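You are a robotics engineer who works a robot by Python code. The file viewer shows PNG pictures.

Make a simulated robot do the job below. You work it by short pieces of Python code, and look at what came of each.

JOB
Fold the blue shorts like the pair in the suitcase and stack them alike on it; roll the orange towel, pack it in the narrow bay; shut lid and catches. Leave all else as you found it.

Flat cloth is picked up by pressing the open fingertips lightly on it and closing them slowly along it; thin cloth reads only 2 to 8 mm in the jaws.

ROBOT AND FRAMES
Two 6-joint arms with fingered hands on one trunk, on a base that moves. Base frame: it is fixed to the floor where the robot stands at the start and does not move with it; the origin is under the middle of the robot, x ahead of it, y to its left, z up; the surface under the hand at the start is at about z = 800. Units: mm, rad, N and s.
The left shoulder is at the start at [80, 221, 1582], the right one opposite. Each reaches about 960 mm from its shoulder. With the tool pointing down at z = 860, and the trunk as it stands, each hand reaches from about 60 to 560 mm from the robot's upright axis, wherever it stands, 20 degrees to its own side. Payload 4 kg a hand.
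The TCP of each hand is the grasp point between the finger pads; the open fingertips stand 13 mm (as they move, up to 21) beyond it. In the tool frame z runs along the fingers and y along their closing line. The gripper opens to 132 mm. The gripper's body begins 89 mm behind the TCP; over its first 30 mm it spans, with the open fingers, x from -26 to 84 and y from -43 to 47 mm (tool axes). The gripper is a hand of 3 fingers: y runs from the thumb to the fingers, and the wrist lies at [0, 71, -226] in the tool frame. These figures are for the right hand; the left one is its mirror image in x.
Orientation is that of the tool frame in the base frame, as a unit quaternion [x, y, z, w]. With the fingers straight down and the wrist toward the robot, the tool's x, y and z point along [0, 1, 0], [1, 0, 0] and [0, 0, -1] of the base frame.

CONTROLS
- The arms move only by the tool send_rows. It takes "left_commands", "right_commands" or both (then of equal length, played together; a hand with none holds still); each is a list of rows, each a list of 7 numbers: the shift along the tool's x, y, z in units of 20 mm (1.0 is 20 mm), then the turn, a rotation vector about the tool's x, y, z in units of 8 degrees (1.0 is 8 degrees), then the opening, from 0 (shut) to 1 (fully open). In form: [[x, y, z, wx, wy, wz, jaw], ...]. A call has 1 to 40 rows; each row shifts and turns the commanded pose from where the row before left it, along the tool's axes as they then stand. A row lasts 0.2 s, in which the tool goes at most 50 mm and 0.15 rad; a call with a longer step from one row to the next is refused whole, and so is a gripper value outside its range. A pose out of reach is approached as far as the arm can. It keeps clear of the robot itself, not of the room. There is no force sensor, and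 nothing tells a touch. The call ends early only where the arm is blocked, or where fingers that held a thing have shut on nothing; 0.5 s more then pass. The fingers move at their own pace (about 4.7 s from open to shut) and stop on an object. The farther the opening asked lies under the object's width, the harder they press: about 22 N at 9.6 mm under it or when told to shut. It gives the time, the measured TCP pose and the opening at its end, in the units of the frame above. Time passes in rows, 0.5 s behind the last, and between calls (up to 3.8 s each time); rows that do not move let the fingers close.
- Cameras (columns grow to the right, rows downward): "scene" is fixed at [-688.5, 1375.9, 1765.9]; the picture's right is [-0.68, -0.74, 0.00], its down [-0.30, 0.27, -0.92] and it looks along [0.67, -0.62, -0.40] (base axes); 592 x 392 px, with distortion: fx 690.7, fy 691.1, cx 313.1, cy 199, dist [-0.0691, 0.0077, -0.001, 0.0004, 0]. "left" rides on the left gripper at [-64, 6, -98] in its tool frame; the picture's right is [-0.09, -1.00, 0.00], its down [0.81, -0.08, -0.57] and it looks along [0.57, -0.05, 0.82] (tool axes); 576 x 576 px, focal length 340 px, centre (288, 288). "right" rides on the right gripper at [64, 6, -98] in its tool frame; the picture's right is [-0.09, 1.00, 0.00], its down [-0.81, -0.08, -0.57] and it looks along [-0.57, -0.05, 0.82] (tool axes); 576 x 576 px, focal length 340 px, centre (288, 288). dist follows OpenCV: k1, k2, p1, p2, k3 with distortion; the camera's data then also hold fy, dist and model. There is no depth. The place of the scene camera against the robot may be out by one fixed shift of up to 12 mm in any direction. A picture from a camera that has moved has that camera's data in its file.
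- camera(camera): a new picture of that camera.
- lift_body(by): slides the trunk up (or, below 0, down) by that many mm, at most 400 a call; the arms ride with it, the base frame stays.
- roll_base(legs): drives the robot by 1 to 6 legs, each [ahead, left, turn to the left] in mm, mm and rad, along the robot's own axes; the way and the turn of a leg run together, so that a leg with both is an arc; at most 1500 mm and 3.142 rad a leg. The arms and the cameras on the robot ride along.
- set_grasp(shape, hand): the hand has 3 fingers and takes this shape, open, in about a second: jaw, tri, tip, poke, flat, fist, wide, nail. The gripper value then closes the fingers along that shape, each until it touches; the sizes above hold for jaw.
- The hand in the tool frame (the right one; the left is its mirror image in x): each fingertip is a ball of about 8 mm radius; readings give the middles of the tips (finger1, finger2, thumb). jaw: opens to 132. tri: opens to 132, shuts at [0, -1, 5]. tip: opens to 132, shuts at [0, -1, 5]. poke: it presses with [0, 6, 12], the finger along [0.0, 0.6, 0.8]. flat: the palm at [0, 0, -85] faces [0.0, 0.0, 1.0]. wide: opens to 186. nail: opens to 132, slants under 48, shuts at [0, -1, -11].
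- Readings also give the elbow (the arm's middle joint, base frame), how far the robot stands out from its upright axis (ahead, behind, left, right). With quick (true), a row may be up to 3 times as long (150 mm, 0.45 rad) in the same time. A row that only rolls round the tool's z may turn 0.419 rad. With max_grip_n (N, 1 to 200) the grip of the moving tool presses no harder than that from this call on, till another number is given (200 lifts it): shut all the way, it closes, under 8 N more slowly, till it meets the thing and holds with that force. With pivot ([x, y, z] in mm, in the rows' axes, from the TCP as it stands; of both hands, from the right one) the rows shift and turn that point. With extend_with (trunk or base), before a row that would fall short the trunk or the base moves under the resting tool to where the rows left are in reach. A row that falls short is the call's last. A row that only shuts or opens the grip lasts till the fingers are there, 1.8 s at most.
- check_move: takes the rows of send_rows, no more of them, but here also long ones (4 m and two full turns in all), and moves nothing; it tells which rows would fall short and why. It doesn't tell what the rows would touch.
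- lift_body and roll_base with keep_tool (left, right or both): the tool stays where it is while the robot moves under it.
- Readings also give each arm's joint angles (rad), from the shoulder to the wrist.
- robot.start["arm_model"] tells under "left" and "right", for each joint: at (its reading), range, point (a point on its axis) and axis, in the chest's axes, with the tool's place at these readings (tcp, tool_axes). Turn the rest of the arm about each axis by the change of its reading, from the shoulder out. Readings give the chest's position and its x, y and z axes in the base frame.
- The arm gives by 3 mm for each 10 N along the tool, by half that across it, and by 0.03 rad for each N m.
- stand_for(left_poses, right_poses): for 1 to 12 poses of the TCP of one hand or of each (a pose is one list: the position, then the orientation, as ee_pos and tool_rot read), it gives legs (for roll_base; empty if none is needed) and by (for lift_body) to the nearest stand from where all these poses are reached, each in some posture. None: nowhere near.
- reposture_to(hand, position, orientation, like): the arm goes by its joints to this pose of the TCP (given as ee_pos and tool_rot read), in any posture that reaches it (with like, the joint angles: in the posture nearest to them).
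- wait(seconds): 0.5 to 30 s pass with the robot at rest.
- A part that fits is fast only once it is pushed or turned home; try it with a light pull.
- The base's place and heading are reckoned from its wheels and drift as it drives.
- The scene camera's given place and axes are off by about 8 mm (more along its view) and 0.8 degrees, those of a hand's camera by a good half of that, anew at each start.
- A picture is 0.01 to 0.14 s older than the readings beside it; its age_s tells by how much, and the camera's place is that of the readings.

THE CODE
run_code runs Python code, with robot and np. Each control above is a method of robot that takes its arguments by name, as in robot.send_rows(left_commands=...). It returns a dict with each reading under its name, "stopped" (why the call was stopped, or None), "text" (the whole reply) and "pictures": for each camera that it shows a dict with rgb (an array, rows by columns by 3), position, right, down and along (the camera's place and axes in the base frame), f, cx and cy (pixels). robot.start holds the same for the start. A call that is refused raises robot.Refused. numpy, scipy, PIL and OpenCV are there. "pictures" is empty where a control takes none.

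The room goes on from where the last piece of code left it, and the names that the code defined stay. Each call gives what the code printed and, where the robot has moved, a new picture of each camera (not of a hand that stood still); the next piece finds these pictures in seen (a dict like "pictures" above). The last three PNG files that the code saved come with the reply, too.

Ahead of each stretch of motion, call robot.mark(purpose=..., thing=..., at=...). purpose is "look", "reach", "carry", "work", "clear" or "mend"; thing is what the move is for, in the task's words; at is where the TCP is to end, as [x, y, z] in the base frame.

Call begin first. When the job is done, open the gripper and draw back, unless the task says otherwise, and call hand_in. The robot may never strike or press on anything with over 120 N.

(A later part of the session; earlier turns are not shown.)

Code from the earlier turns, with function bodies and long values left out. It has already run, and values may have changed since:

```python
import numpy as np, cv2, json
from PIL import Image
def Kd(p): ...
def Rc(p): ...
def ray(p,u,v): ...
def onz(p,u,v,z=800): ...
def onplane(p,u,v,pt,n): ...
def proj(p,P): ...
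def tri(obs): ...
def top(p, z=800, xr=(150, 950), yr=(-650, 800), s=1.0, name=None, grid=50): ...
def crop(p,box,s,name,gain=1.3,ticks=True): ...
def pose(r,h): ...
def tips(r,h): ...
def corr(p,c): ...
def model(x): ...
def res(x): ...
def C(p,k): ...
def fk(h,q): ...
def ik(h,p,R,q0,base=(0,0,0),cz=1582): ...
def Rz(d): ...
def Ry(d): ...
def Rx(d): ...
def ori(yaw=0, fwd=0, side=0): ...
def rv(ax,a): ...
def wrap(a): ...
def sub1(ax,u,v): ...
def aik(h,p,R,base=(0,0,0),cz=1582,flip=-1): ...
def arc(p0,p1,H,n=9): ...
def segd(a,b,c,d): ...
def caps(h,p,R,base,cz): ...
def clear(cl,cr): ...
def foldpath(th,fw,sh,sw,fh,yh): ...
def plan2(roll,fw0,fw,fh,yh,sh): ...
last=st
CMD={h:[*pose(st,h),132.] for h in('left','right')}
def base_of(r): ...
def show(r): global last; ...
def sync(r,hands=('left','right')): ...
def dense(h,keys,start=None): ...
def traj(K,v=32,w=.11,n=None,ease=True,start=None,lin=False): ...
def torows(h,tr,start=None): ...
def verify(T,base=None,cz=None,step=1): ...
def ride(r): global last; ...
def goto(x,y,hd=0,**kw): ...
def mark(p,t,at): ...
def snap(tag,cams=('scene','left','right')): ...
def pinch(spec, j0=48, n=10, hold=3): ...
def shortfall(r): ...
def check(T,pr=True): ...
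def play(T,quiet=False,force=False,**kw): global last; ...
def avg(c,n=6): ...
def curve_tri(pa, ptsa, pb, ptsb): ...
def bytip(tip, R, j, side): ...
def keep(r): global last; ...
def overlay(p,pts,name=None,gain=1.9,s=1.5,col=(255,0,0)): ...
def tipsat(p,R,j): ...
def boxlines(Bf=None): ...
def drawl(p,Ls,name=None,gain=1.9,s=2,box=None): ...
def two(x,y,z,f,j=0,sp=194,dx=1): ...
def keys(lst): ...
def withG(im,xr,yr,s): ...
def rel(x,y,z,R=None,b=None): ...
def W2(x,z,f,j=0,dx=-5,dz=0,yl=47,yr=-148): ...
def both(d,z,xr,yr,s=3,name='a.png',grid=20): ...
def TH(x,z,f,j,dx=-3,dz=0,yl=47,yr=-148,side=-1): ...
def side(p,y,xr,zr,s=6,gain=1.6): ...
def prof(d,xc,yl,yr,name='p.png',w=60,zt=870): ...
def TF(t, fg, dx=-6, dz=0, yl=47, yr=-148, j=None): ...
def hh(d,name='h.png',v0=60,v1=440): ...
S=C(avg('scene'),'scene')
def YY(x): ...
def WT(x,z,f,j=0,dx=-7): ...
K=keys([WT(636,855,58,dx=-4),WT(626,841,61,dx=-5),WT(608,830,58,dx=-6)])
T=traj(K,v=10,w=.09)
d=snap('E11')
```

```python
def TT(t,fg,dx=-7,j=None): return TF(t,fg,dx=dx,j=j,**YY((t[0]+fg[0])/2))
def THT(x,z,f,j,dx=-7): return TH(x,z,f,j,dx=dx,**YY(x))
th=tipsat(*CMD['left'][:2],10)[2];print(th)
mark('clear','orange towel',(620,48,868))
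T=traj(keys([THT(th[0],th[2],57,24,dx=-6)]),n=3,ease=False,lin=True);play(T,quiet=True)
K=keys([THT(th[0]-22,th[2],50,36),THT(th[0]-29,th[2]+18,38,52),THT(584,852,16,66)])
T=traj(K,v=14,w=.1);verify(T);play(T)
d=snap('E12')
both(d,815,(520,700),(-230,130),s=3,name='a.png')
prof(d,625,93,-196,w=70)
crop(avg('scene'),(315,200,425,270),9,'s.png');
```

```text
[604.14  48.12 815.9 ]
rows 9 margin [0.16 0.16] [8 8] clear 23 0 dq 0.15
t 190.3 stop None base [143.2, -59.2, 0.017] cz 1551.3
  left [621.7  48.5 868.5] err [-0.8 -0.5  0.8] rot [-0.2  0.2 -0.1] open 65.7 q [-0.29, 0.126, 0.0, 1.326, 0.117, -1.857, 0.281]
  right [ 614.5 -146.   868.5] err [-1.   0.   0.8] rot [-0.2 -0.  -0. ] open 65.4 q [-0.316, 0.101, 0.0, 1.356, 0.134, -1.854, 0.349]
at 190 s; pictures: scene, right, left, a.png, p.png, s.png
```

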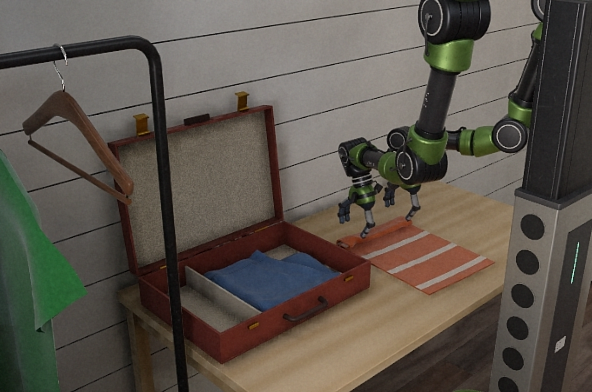

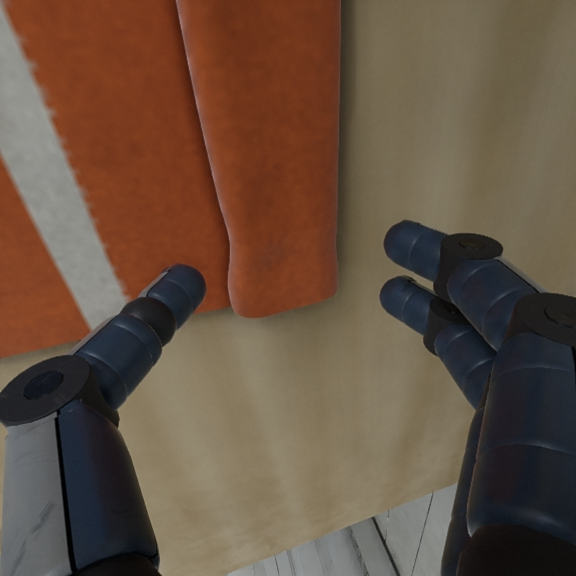

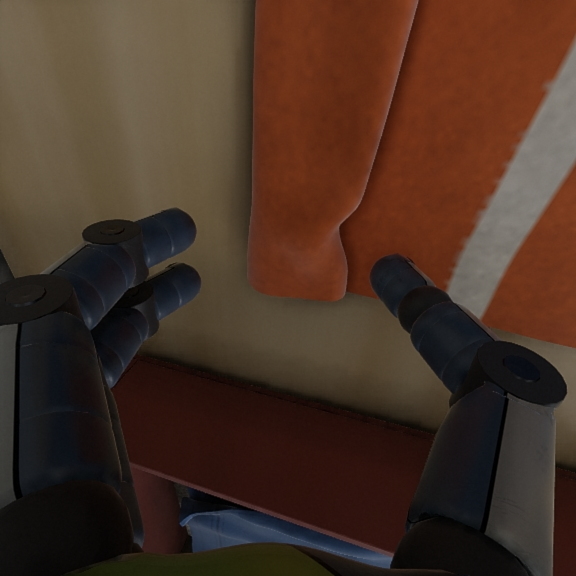

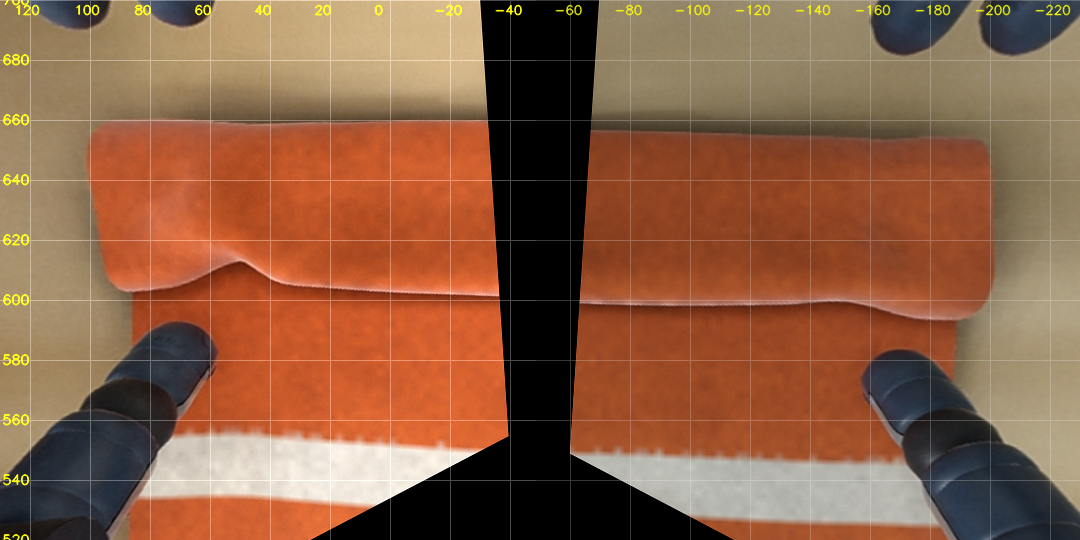

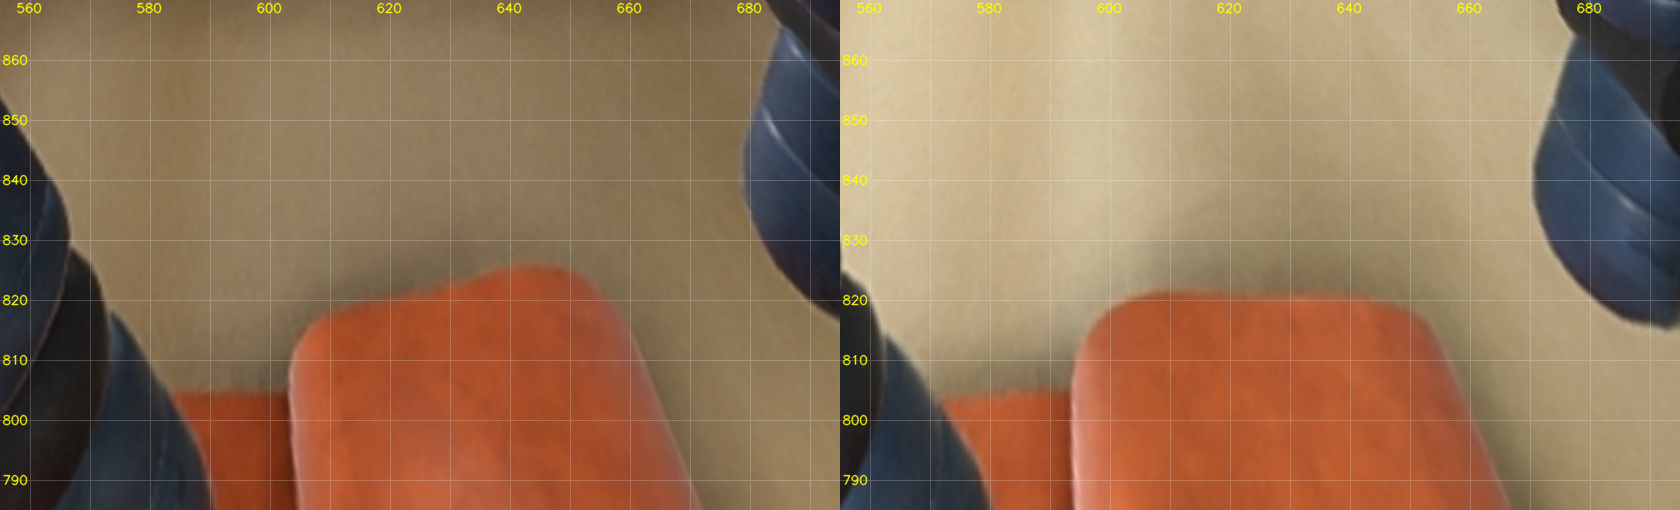

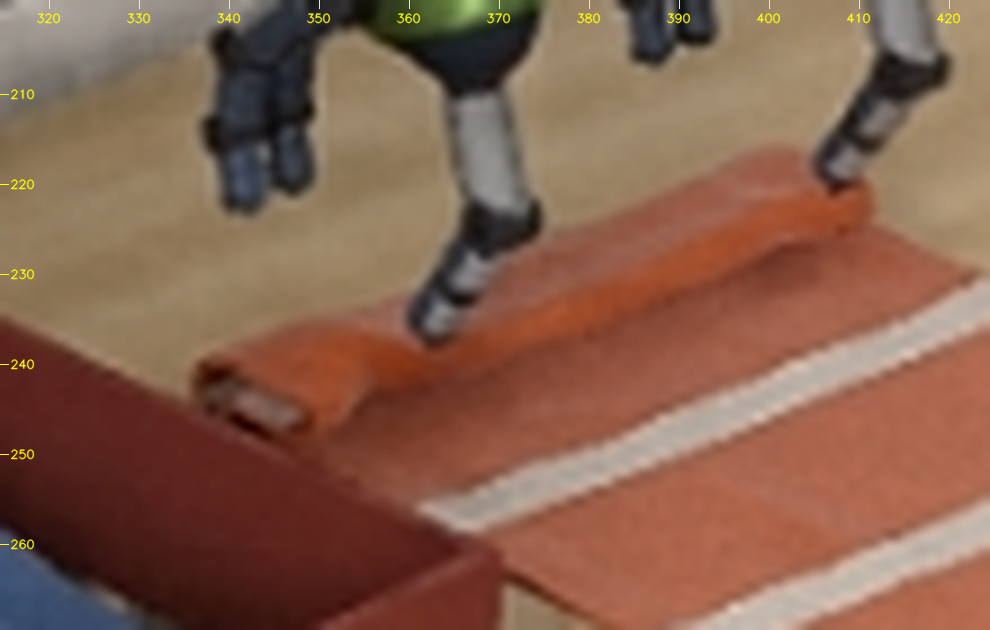

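```python
mark('work','orange towel',(597,49,830))
K=keys([THT(625,845,13,52),THT(643,833,11,42),THT(641,825,10,36),THT(620,824.5,7,26),THT(579,824.5,3,20)])
T=traj(K,v=12,w=.1);verify(T);play(T)
d=snap('E13')
both(d,815,(500,680),(-230,130),s=3,name='a.png')
hh(d)
crop(avg('scene'),(320,200,430,270),9,'s.png');
```

```text
rows 13 margin [0.12 0.11] [12 12] clear 23 3 dq 0.12
STOP stopped in row 13 (left hand): the held thing left the tool; the commanded pose is now the measured one []
t 193.6 stop stopped in row 13 (left hand): the held thing left the tool; the commanded pose is now the measured one base [143.3, -59.2, 0.017] cz 1551.3
  left [595.8  48.7 831.1] err [-1.2 -0.4  1.1] rot [ 0.1  0.2 -0.1] open 17.7 q [-0.276, 0.251, 0.0, 1.023, 0.162, -1.901, 0.262]
  right [ 589.8 -146.3  831.2] err [-0.2 -0.4  1.2] rot [-0.2 -0.3 -0.1] open 18.6 q [-0.293, 0.22, 0.0, 1.068, 0.192, -1.897, 0.318]
Traceback (most recent call last):
  File "code105", line 3, in <module>
    T=traj(K,v=12,w=.1);verify(T);play(T)
                                  ~~~~^^^
  File "code26", line 19, in play
    print('STOP',r['stopped'],shortfall(r));show(r);sync(r,T.keys());raise RuntimeError('stopped')
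                                                                     ^^^^^^^^^^^^^^^^^^^^^^^^^^^^^
RuntimeError: stopped
at 194 s; pictures: scene, right, left
```

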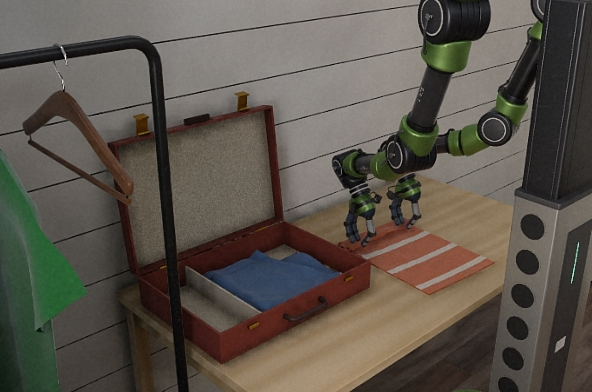

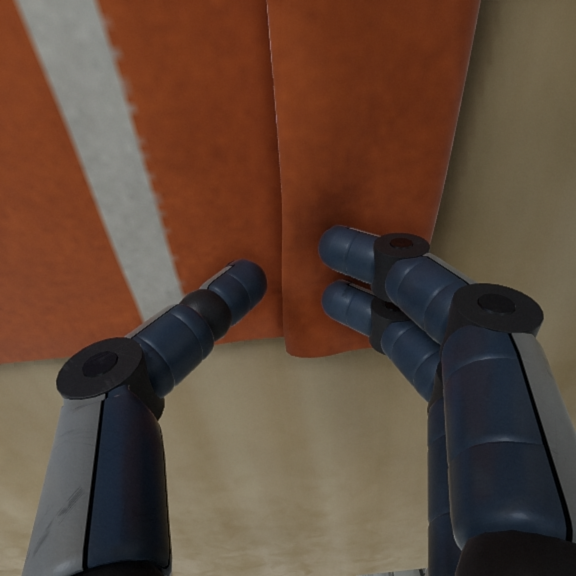

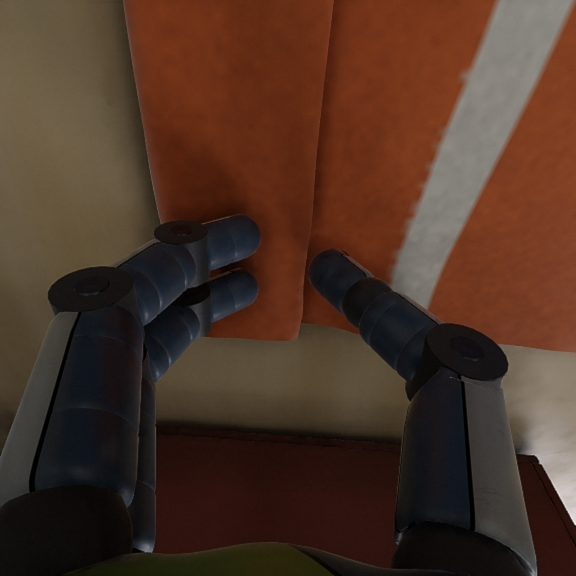

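```python
d=snap('E13')
both(d,815,(500,680),(-230,130),s=3,name='a.png')
prof(d,620,93,-196,w=70)
crop(avg('scene'),(320,200,430,270),9,'s.png');print(CMD['left'][0],CMD['left'][2],CMD['right'][0])
```

```text
[595.8  48.7 831.1] 20.0 [ 589.8 -146.3  831.2]
at 194 s; pictures: a.png, p.png, s.png
```

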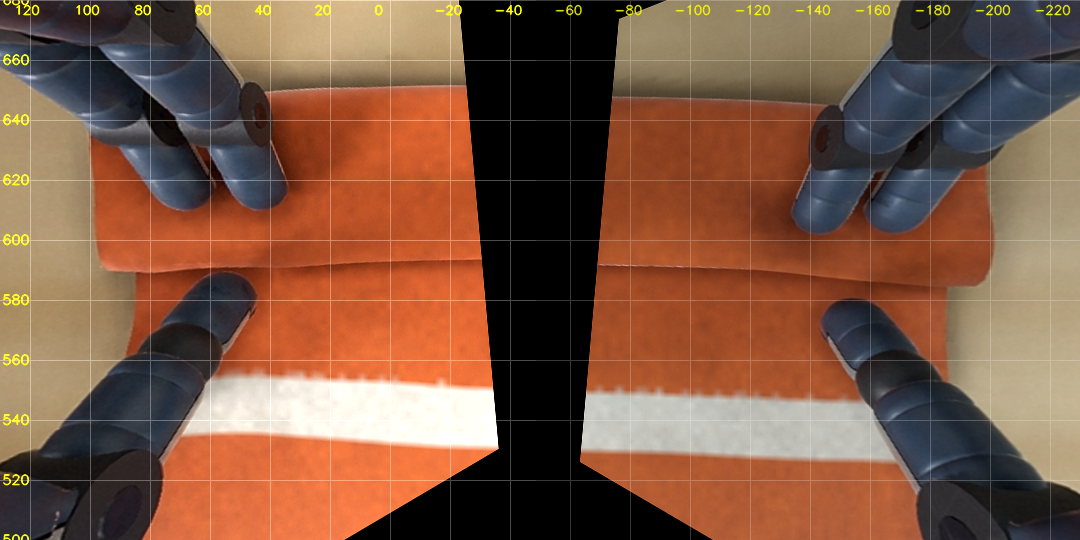

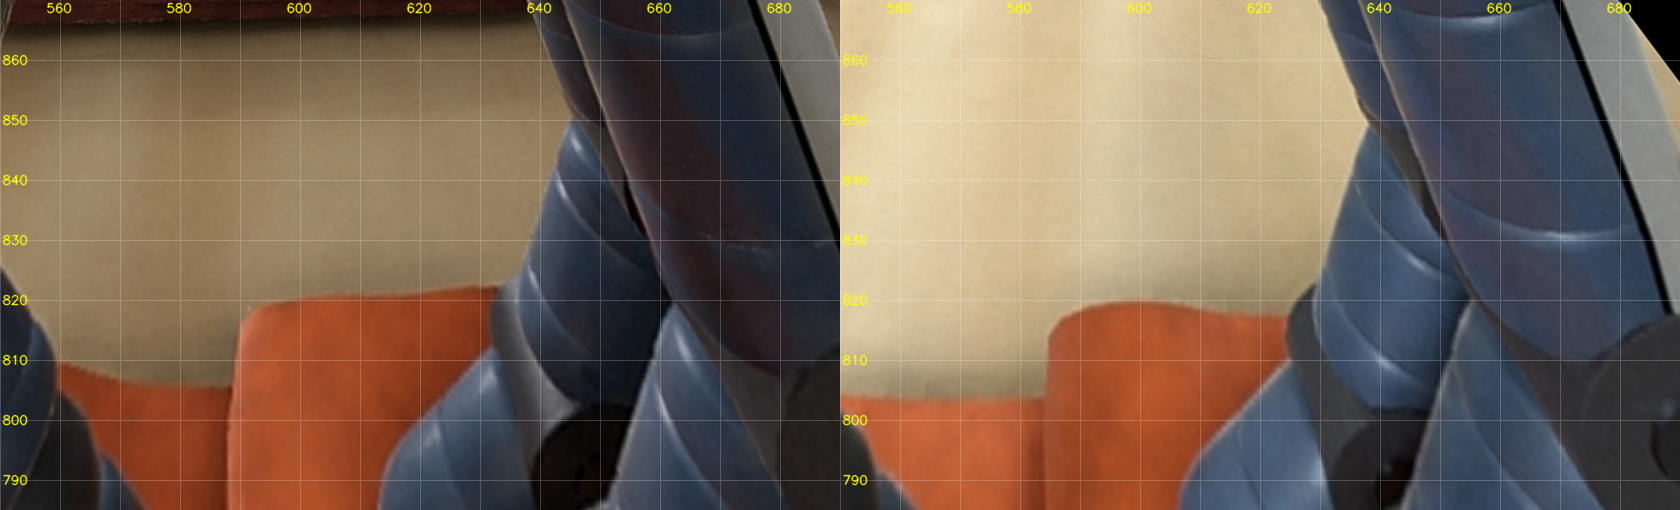

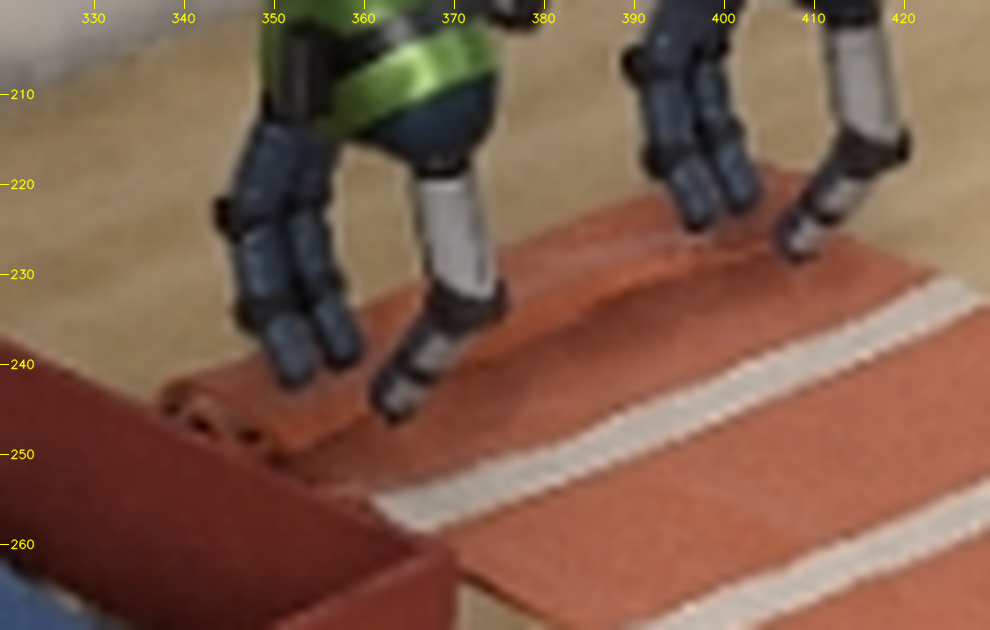

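```python
b=base_of(last)[0]
def mg(k,cz,b=None): return round(float(min(aik(h,k[h][0],k[h][1],b or base_of(last)[0],cz)[1] for h in k)),2)
for name,k in (('a',TT((615,818),(662,813))),('up',TT((615,834),(662,834))),('b',TT((560,822),(610,814))),('bup',TT((560,840),(610,840))),('c',TT((540,826),(592,816))),('d',TT((590,822),(640,814)))):
    print(name,k['left'][0].round(),[(cz,mg(k,cz)) for cz in (1510,1520,1530,1540,1551,1565,1575,1585)])
```

```text
a [639.  47. 820.] [(1510, 0.03), (1520, 0.04), (1530, -0.02), (1540, -0.09), (1551, -0.17), (1565, -0.27), (1575, -0.34), (1585, -0.41)]
up [638.  47. 838.] [(1510, -0.03), (1520, 0.0), (1530, 0.04), (1540, 0.08), (1551, 0.13), (1565, 0.09), (1575, 0.02), (1585, -0.05)]
b [586.  49. 822.] [(1510, -0.1), (1520, -0.06), (1530, -0.02), (1540, 0.03), (1551, 0.08), (1565, -0.0), (1575, -0.07), (1585, -0.15)]
bup [585.  49. 844.] [(1510, -0.11), (1520, -0.08), (1530, -0.05), (1540, -0.01), (1551, 0.02), (1565, 0.07), (1575, 0.11), (1585, 0.15)]
c [567.  50. 825.] [(1510, -0.15), (1520, -0.11), (1530, -0.07), (1540, -0.03), (1551, 0.02), (1565, 0.08), (1575, 0.0), (1585, -0.07)]
d [616.  48. 822.] [(1510, -0.04), (1520, 0.01), (1530, 0.04), (1540, -0.03), (1551, -0.1), (1565, -0.2), (1575, -0.27), (1585, -0.35)]
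at 194 s; pictures: none, as the robot has not moved
```

```python
mark('reach','orange towel',(638,47,820))
K=keys([THT(582,842,7,24),THT(613,863,10,32)])
T=traj(K,v=20,w=.1);verify(T);play(T,quiet=True)
ride(robot.lift_body(by=-27))
K=keys([TT((615,828),(663,827),dx=-5),TT((615,818),(663,813.5),dx=-5)])
T=traj(K,v=12,w=.1);verify(T);play(T,quiet=True)
d0=snap('E14')
mark('work','orange towel',(630,47,825))
K=keys([TT((615,818),(653,814.5),dx=-5),TT((616,818),(645,818),dx=-5),TT((617,818.5),(641,821),dx=-5)])
T=traj(K,n=6,ease=False,lin=True)
for h in T: T[h]+=[(T[h][-1][0],T[h][-1][1],0)]*1
play(T)
d=snap('E15')
Image.fromarray(np.vstack([np.hstack([crop(q['left'],(100,100,500,400),2,None,1.6),crop(q['right'],(76,100,476,400),2,None,1.6)]) for q in (d0,d)])).save('h.png')
crop(avg('scene'),(320,200,430,270),9,'s.png');
```

```text
rows 5 margin [0.08 0.07] [2 3] clear 23 0 dq 0.09
t 196.5 stop None base [143.2, -59.2, 0.017] cz 1524.0
  left [636.2  48.1 844.7] err [0.1 0.2 0.3] rot [ 0.2  0.1 -0.1] open 30.9 q [-0.271, 0.237, 0.0, 1.185, 0.133, -1.93, 0.267]
  right [ 628.5 -146.9  844.8] err [-0.6  0.2  0.4] rot [ 0.   0.1 -0.1] open 30.6 q [-0.283, 0.206, 0.0, 1.227, 0.159, -1.932, 0.319]
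rows 5 margin [0.04 0.04] [4 1] clear 23 3 dq 0.18
t 201.2 stop None base [143.2, -59.3, 0.017] cz 1524.0
  left [628.3  47.4 825.1] err [-0.2  0.   0.9] rot [-0.1  0.2 -0.1] open 9.0 q [-0.265, 0.284, 0.0, 1.049, 0.148, -1.911, 0.255]
  right [ 623.3 -147.6  825.4] err [-0.2  0.   1.2] rot [0.1 0.2 0. ] open 10.2 q [-0.274, 0.26, 0.0, 1.086, 0.173, -1.916, 0.302]
at 201 s; pictures: scene, right, left, h.png, s.png
```

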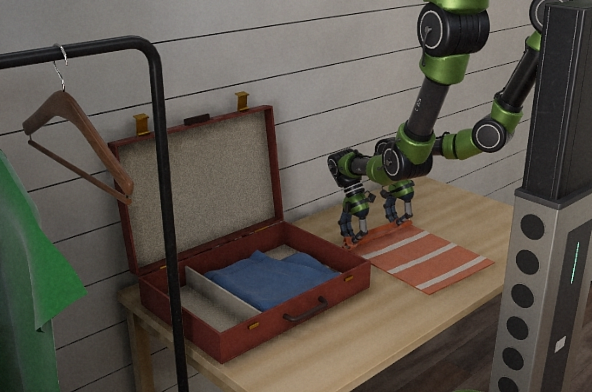

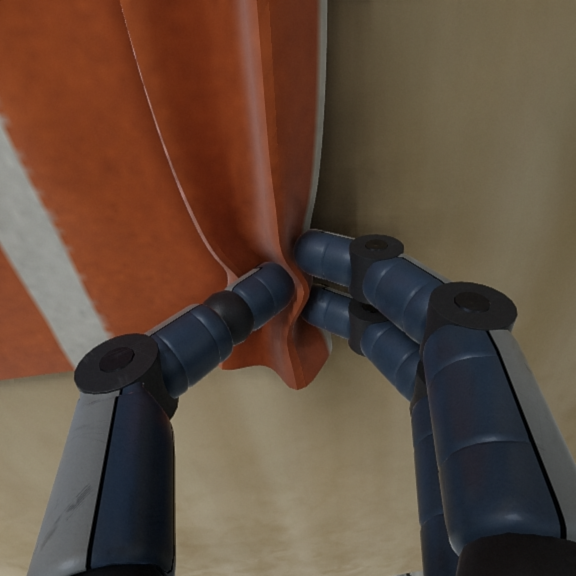

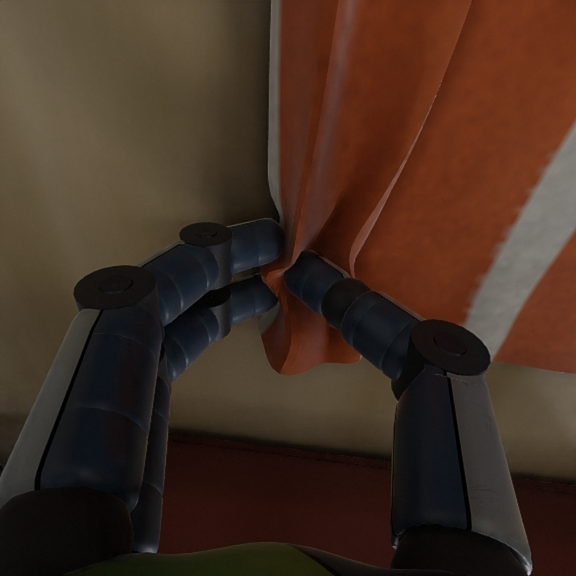

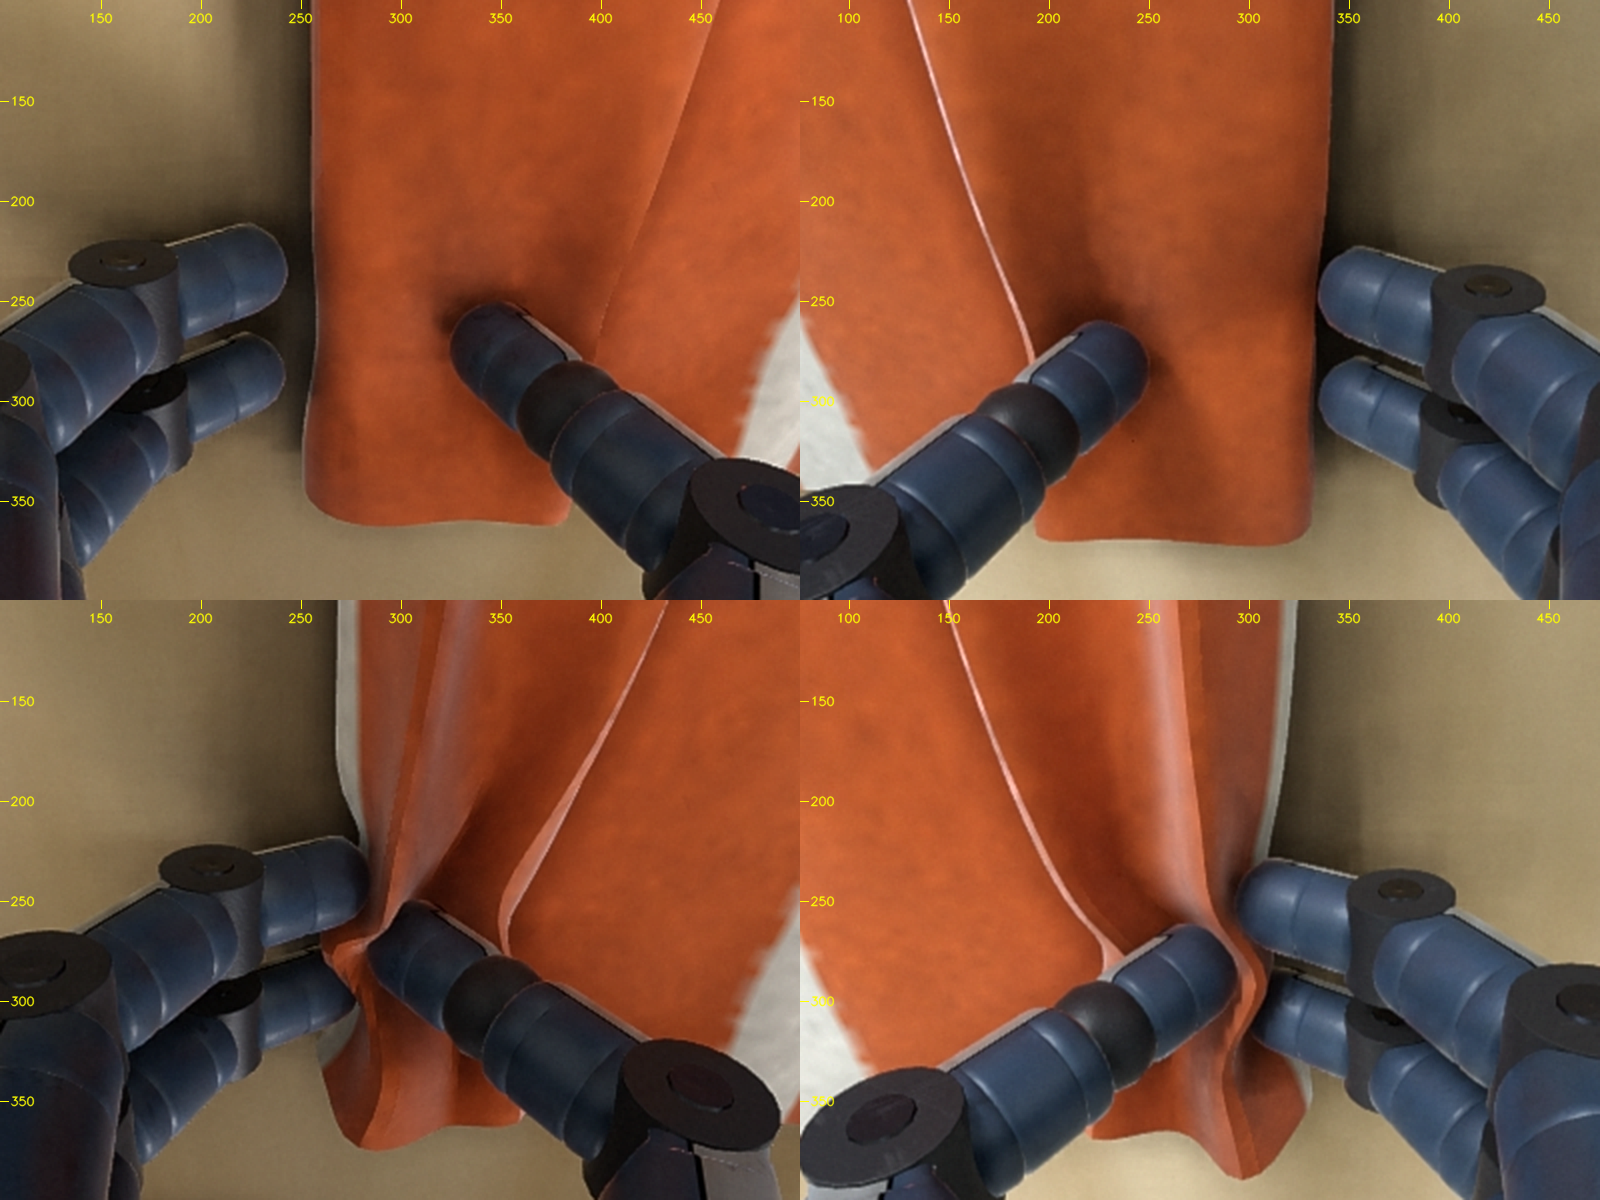

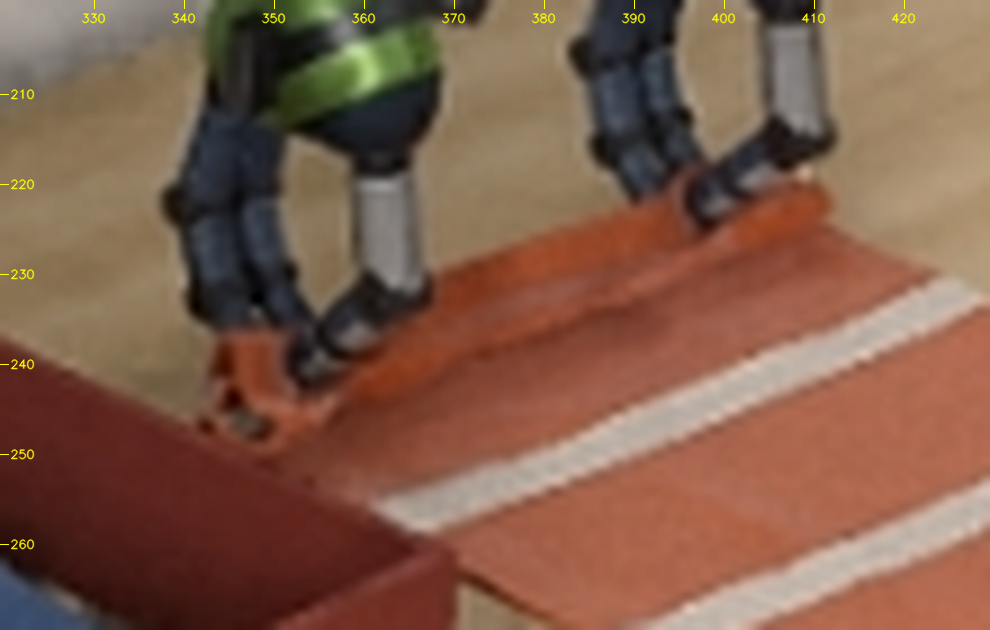

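```python
mark('work','orange towel',(598,48,830))
K=keys([WT(655,832,20,dx=-5),WT(648,846,38,dx=-5),WT(630,851,55,dx=-6),WT(614,842,60,dx=-6),WT(597,830,58,dx=-7)])
T=traj(K,v=13,w=.11);verify(T);play(T)
d=snap('E16');hh(d)
crop(avg('scene'),(320,200,430,270),9,'s.png');
```

```text
rows 13 margin [0.14 0.13] [0 0] clear 23 4 dq 0.13
t 204.8 stop None base [143.2, -59.2, 0.017] cz 1524.0
  left [597.3  48.2 830.5] err [ 0.3 -0.3  0.5] rot [-0.1 -0.2  0. ] open 8.4 q [-0.494, -0.276, 0.0, 1.529, -0.173, -0.976, 0.553]
  right [ 589.7 -146.3  830.2] err [-0.3  0.2  0.2] rot [-0.  -0.   0.1] open 9.3 q [-0.557, -0.283, 0.0, 1.534, -0.202, -0.995, 0.661]
at 205 s; pictures: scene, right, left, h.png, s.png
```

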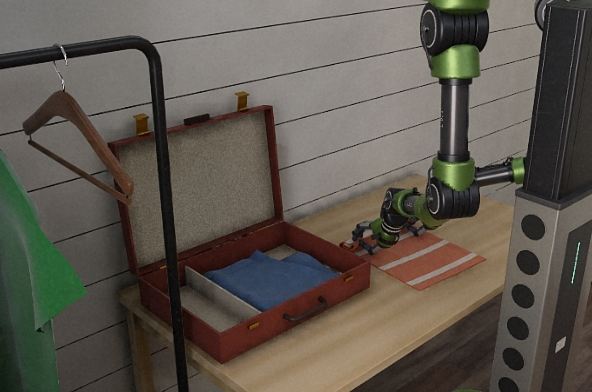

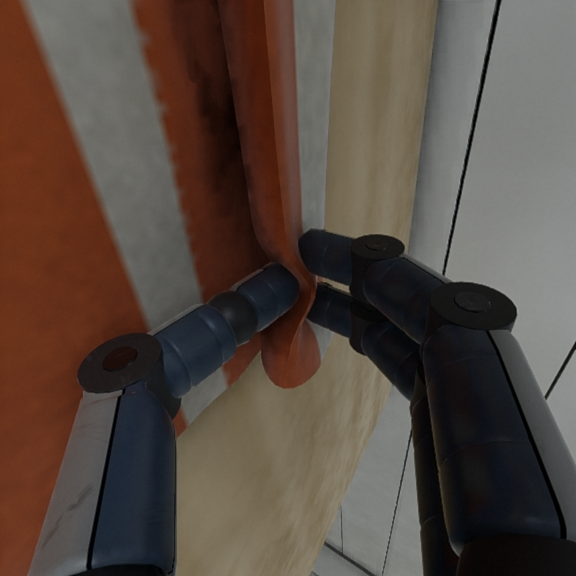

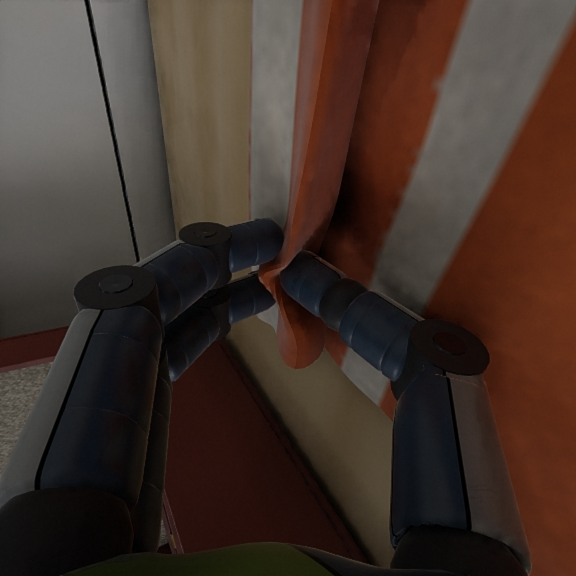

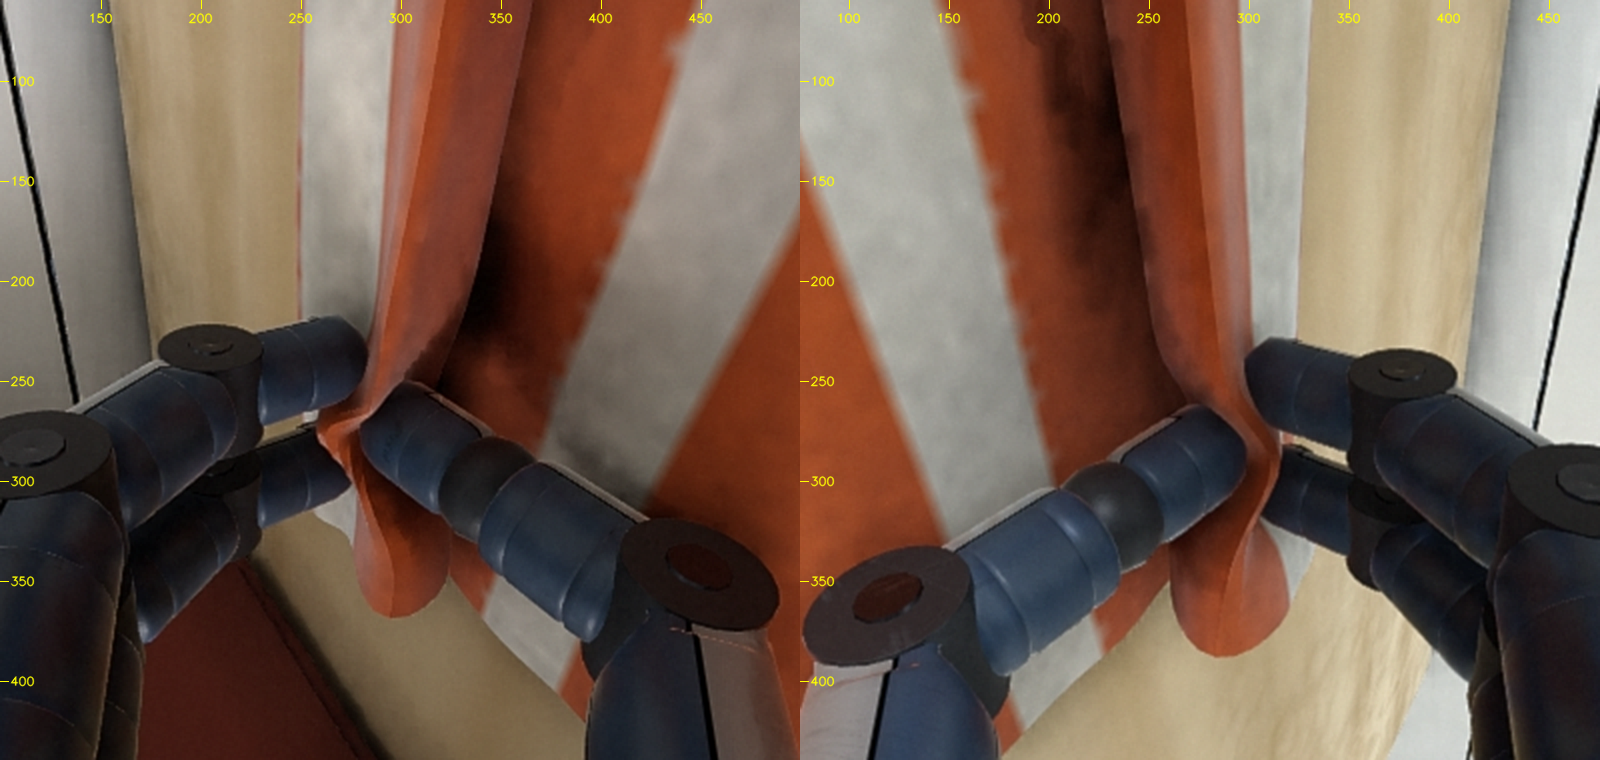

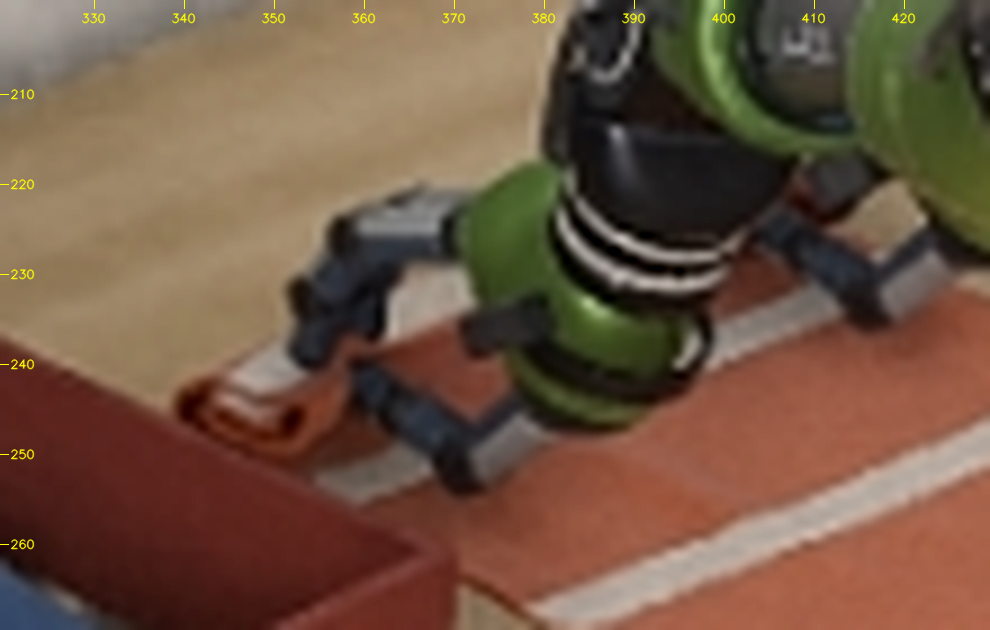

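```python
def letgo(hx,hz,hf=12,hj=44):
    th=tipsat(*CMD['left'][:2],9)[2]
    mark('clear','orange towel',THT(hx,hz,hf,hj)['left'][0])
    T=traj(keys([THT(th[0],th[2],57,22)]),n=3,ease=False,lin=True)
    K=keys([THT(th[0]-20,th[2]+.5,50,34),THT(th[0]-26,th[2]+20,37,44),THT(hx,hz,hf,hj)])
    T2=traj(K,v=15,w=.11,start={h:T[h][-1] for h in T})
    T={h:T[h]+T2[h] for h in T};verify(T);play(T)
letgo(598,850,12,40)
d=snap('E17')
both(d,815,(500,680),(-230,130),s=3,name='a.png')
prof(d,620,93,-196,w=70)
crop(avg('scene'),(320,200,430,270),9,'s.png');
```

```text
rows 12 margin [0.04 0.04] [11 11] clear 23 3 dq 0.16
t 207.8 stop None base [143.2, -59.2, 0.017] cz 1524.0
  left [624.1  48.2 860.7] err [-0.6 -0.3  0.4] rot [-0.2 -0.  -0.1] open 39.9 q [-0.281, 0.166, 0.0, 1.332, 0.133, -1.965, 0.283]
  right [ 616.3 -146.3  860.4] err [-1.4  0.2  0.1] rot [ 0.1 -0.1  0.2] open 41.1 q [-0.298, 0.138, 0.0, 1.367, 0.155, -1.963, 0.337]
at 208 s; pictures: scene, right, left, a.png, p.png, s.png
```

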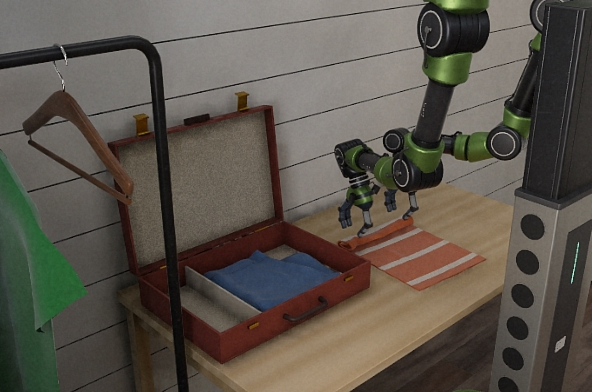

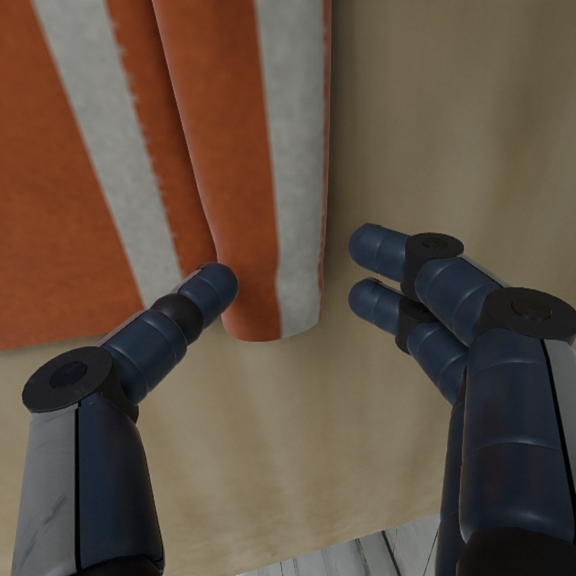

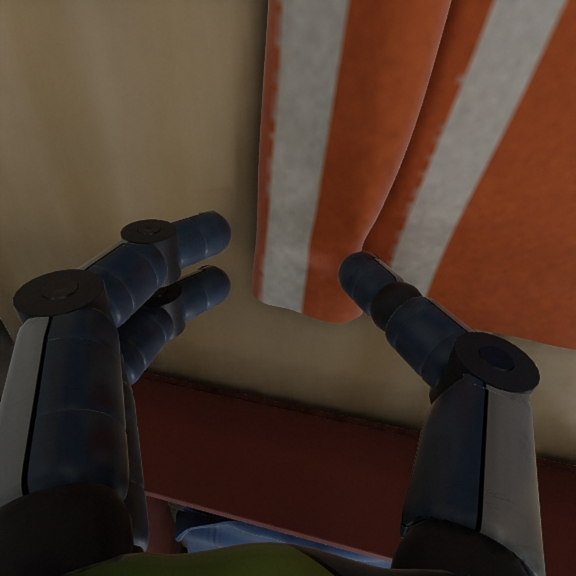

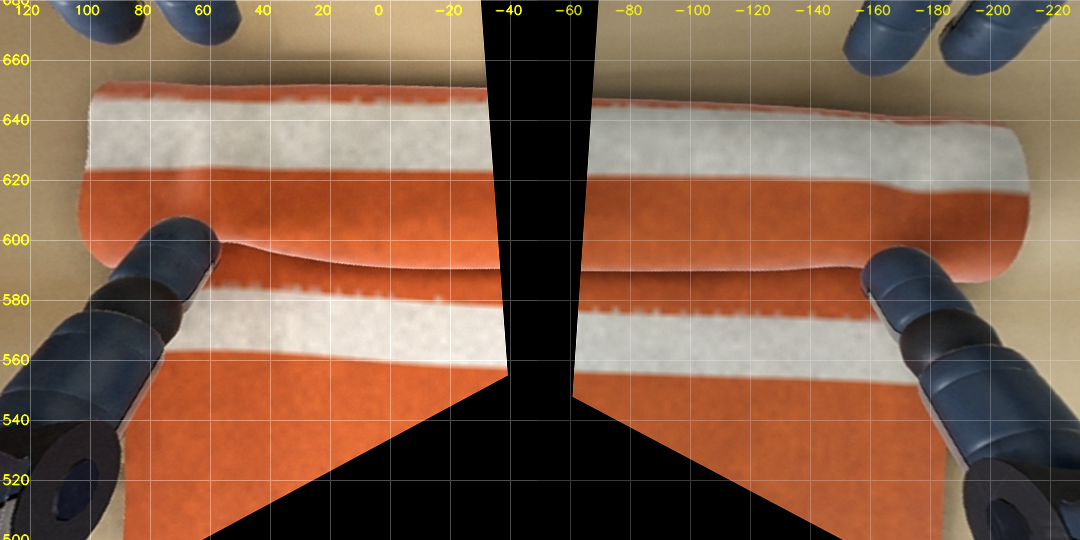

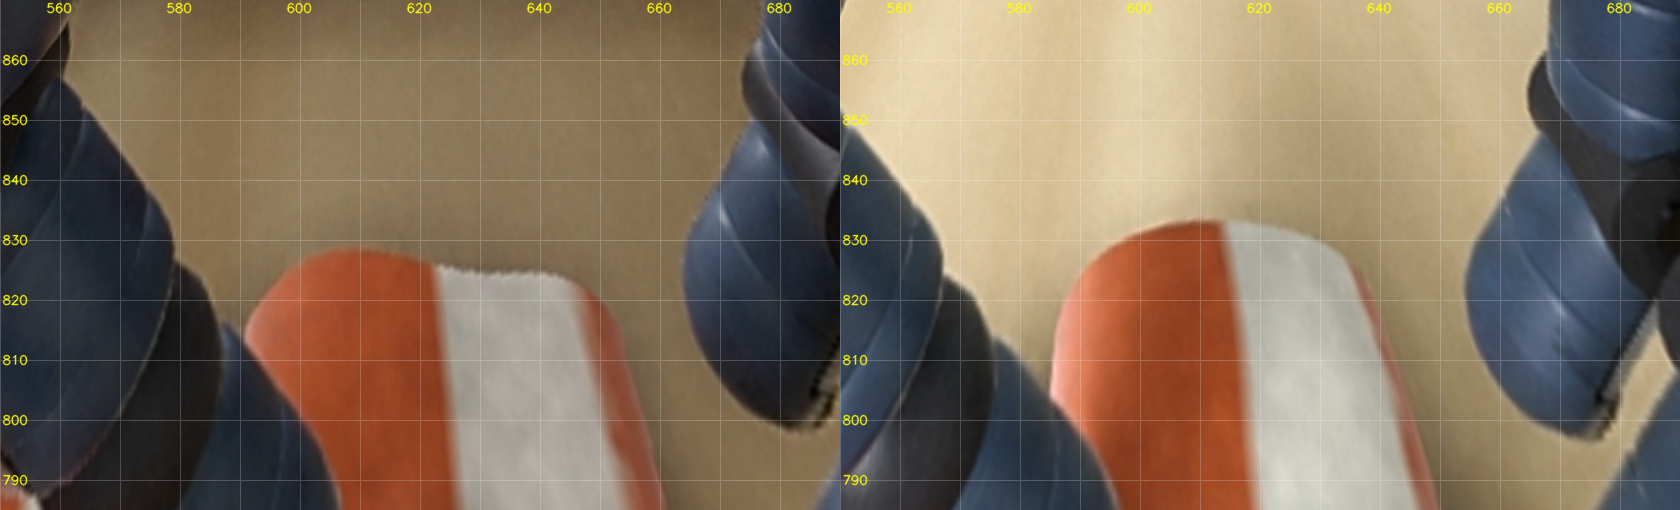

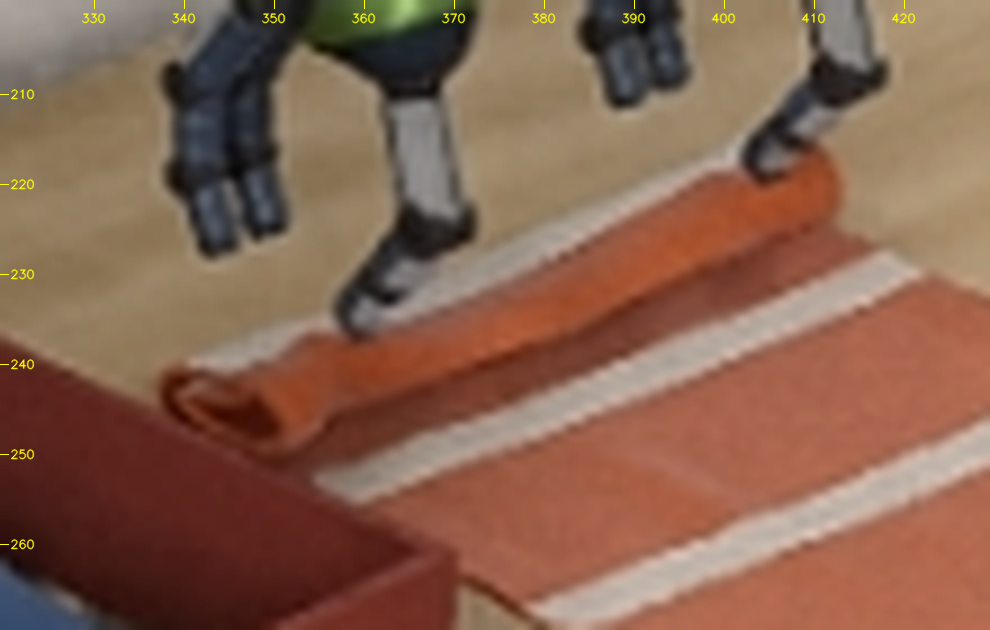

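```python
mark('work','orange towel',(635,48,842))
K=keys([WT(660,868,35,22),WT(690,858,56,8),WT(691,844,59,6),WT(675,842,59,6),WT(635,842,59,6)])
T=traj(K,v=14,w=.12);verify(T);play(T)
d=snap('E18');hh(d,v0=0,v1=440)
crop(avg('scene'),(320,200,450,290),8,'s.png');
```

```text
rows 13 margin [0.08 0.08] [0 0] clear 23 4 dq 0.17
t 211.0 stop None base [143.2, -59.2, 0.017] cz 1524.0
  left [634.3  46.9 842.2] err [-0.7 -0.3  0.2] rot [0.1 0.2 0.1] open 6.9 q [-0.447, -0.204, 0.0, 1.501, -0.166, -1.004, 0.501]
  right [ 627.5 -147.6  841.9] err [-0.5  0.2 -0.1] rot [ 0.2  0.1 -0.1] open 4.2 q [-0.483, -0.22, 0.0, 1.513, -0.182, -1.011, 0.578]
at 211 s; pictures: scene, right, left, h.png, s.png
```

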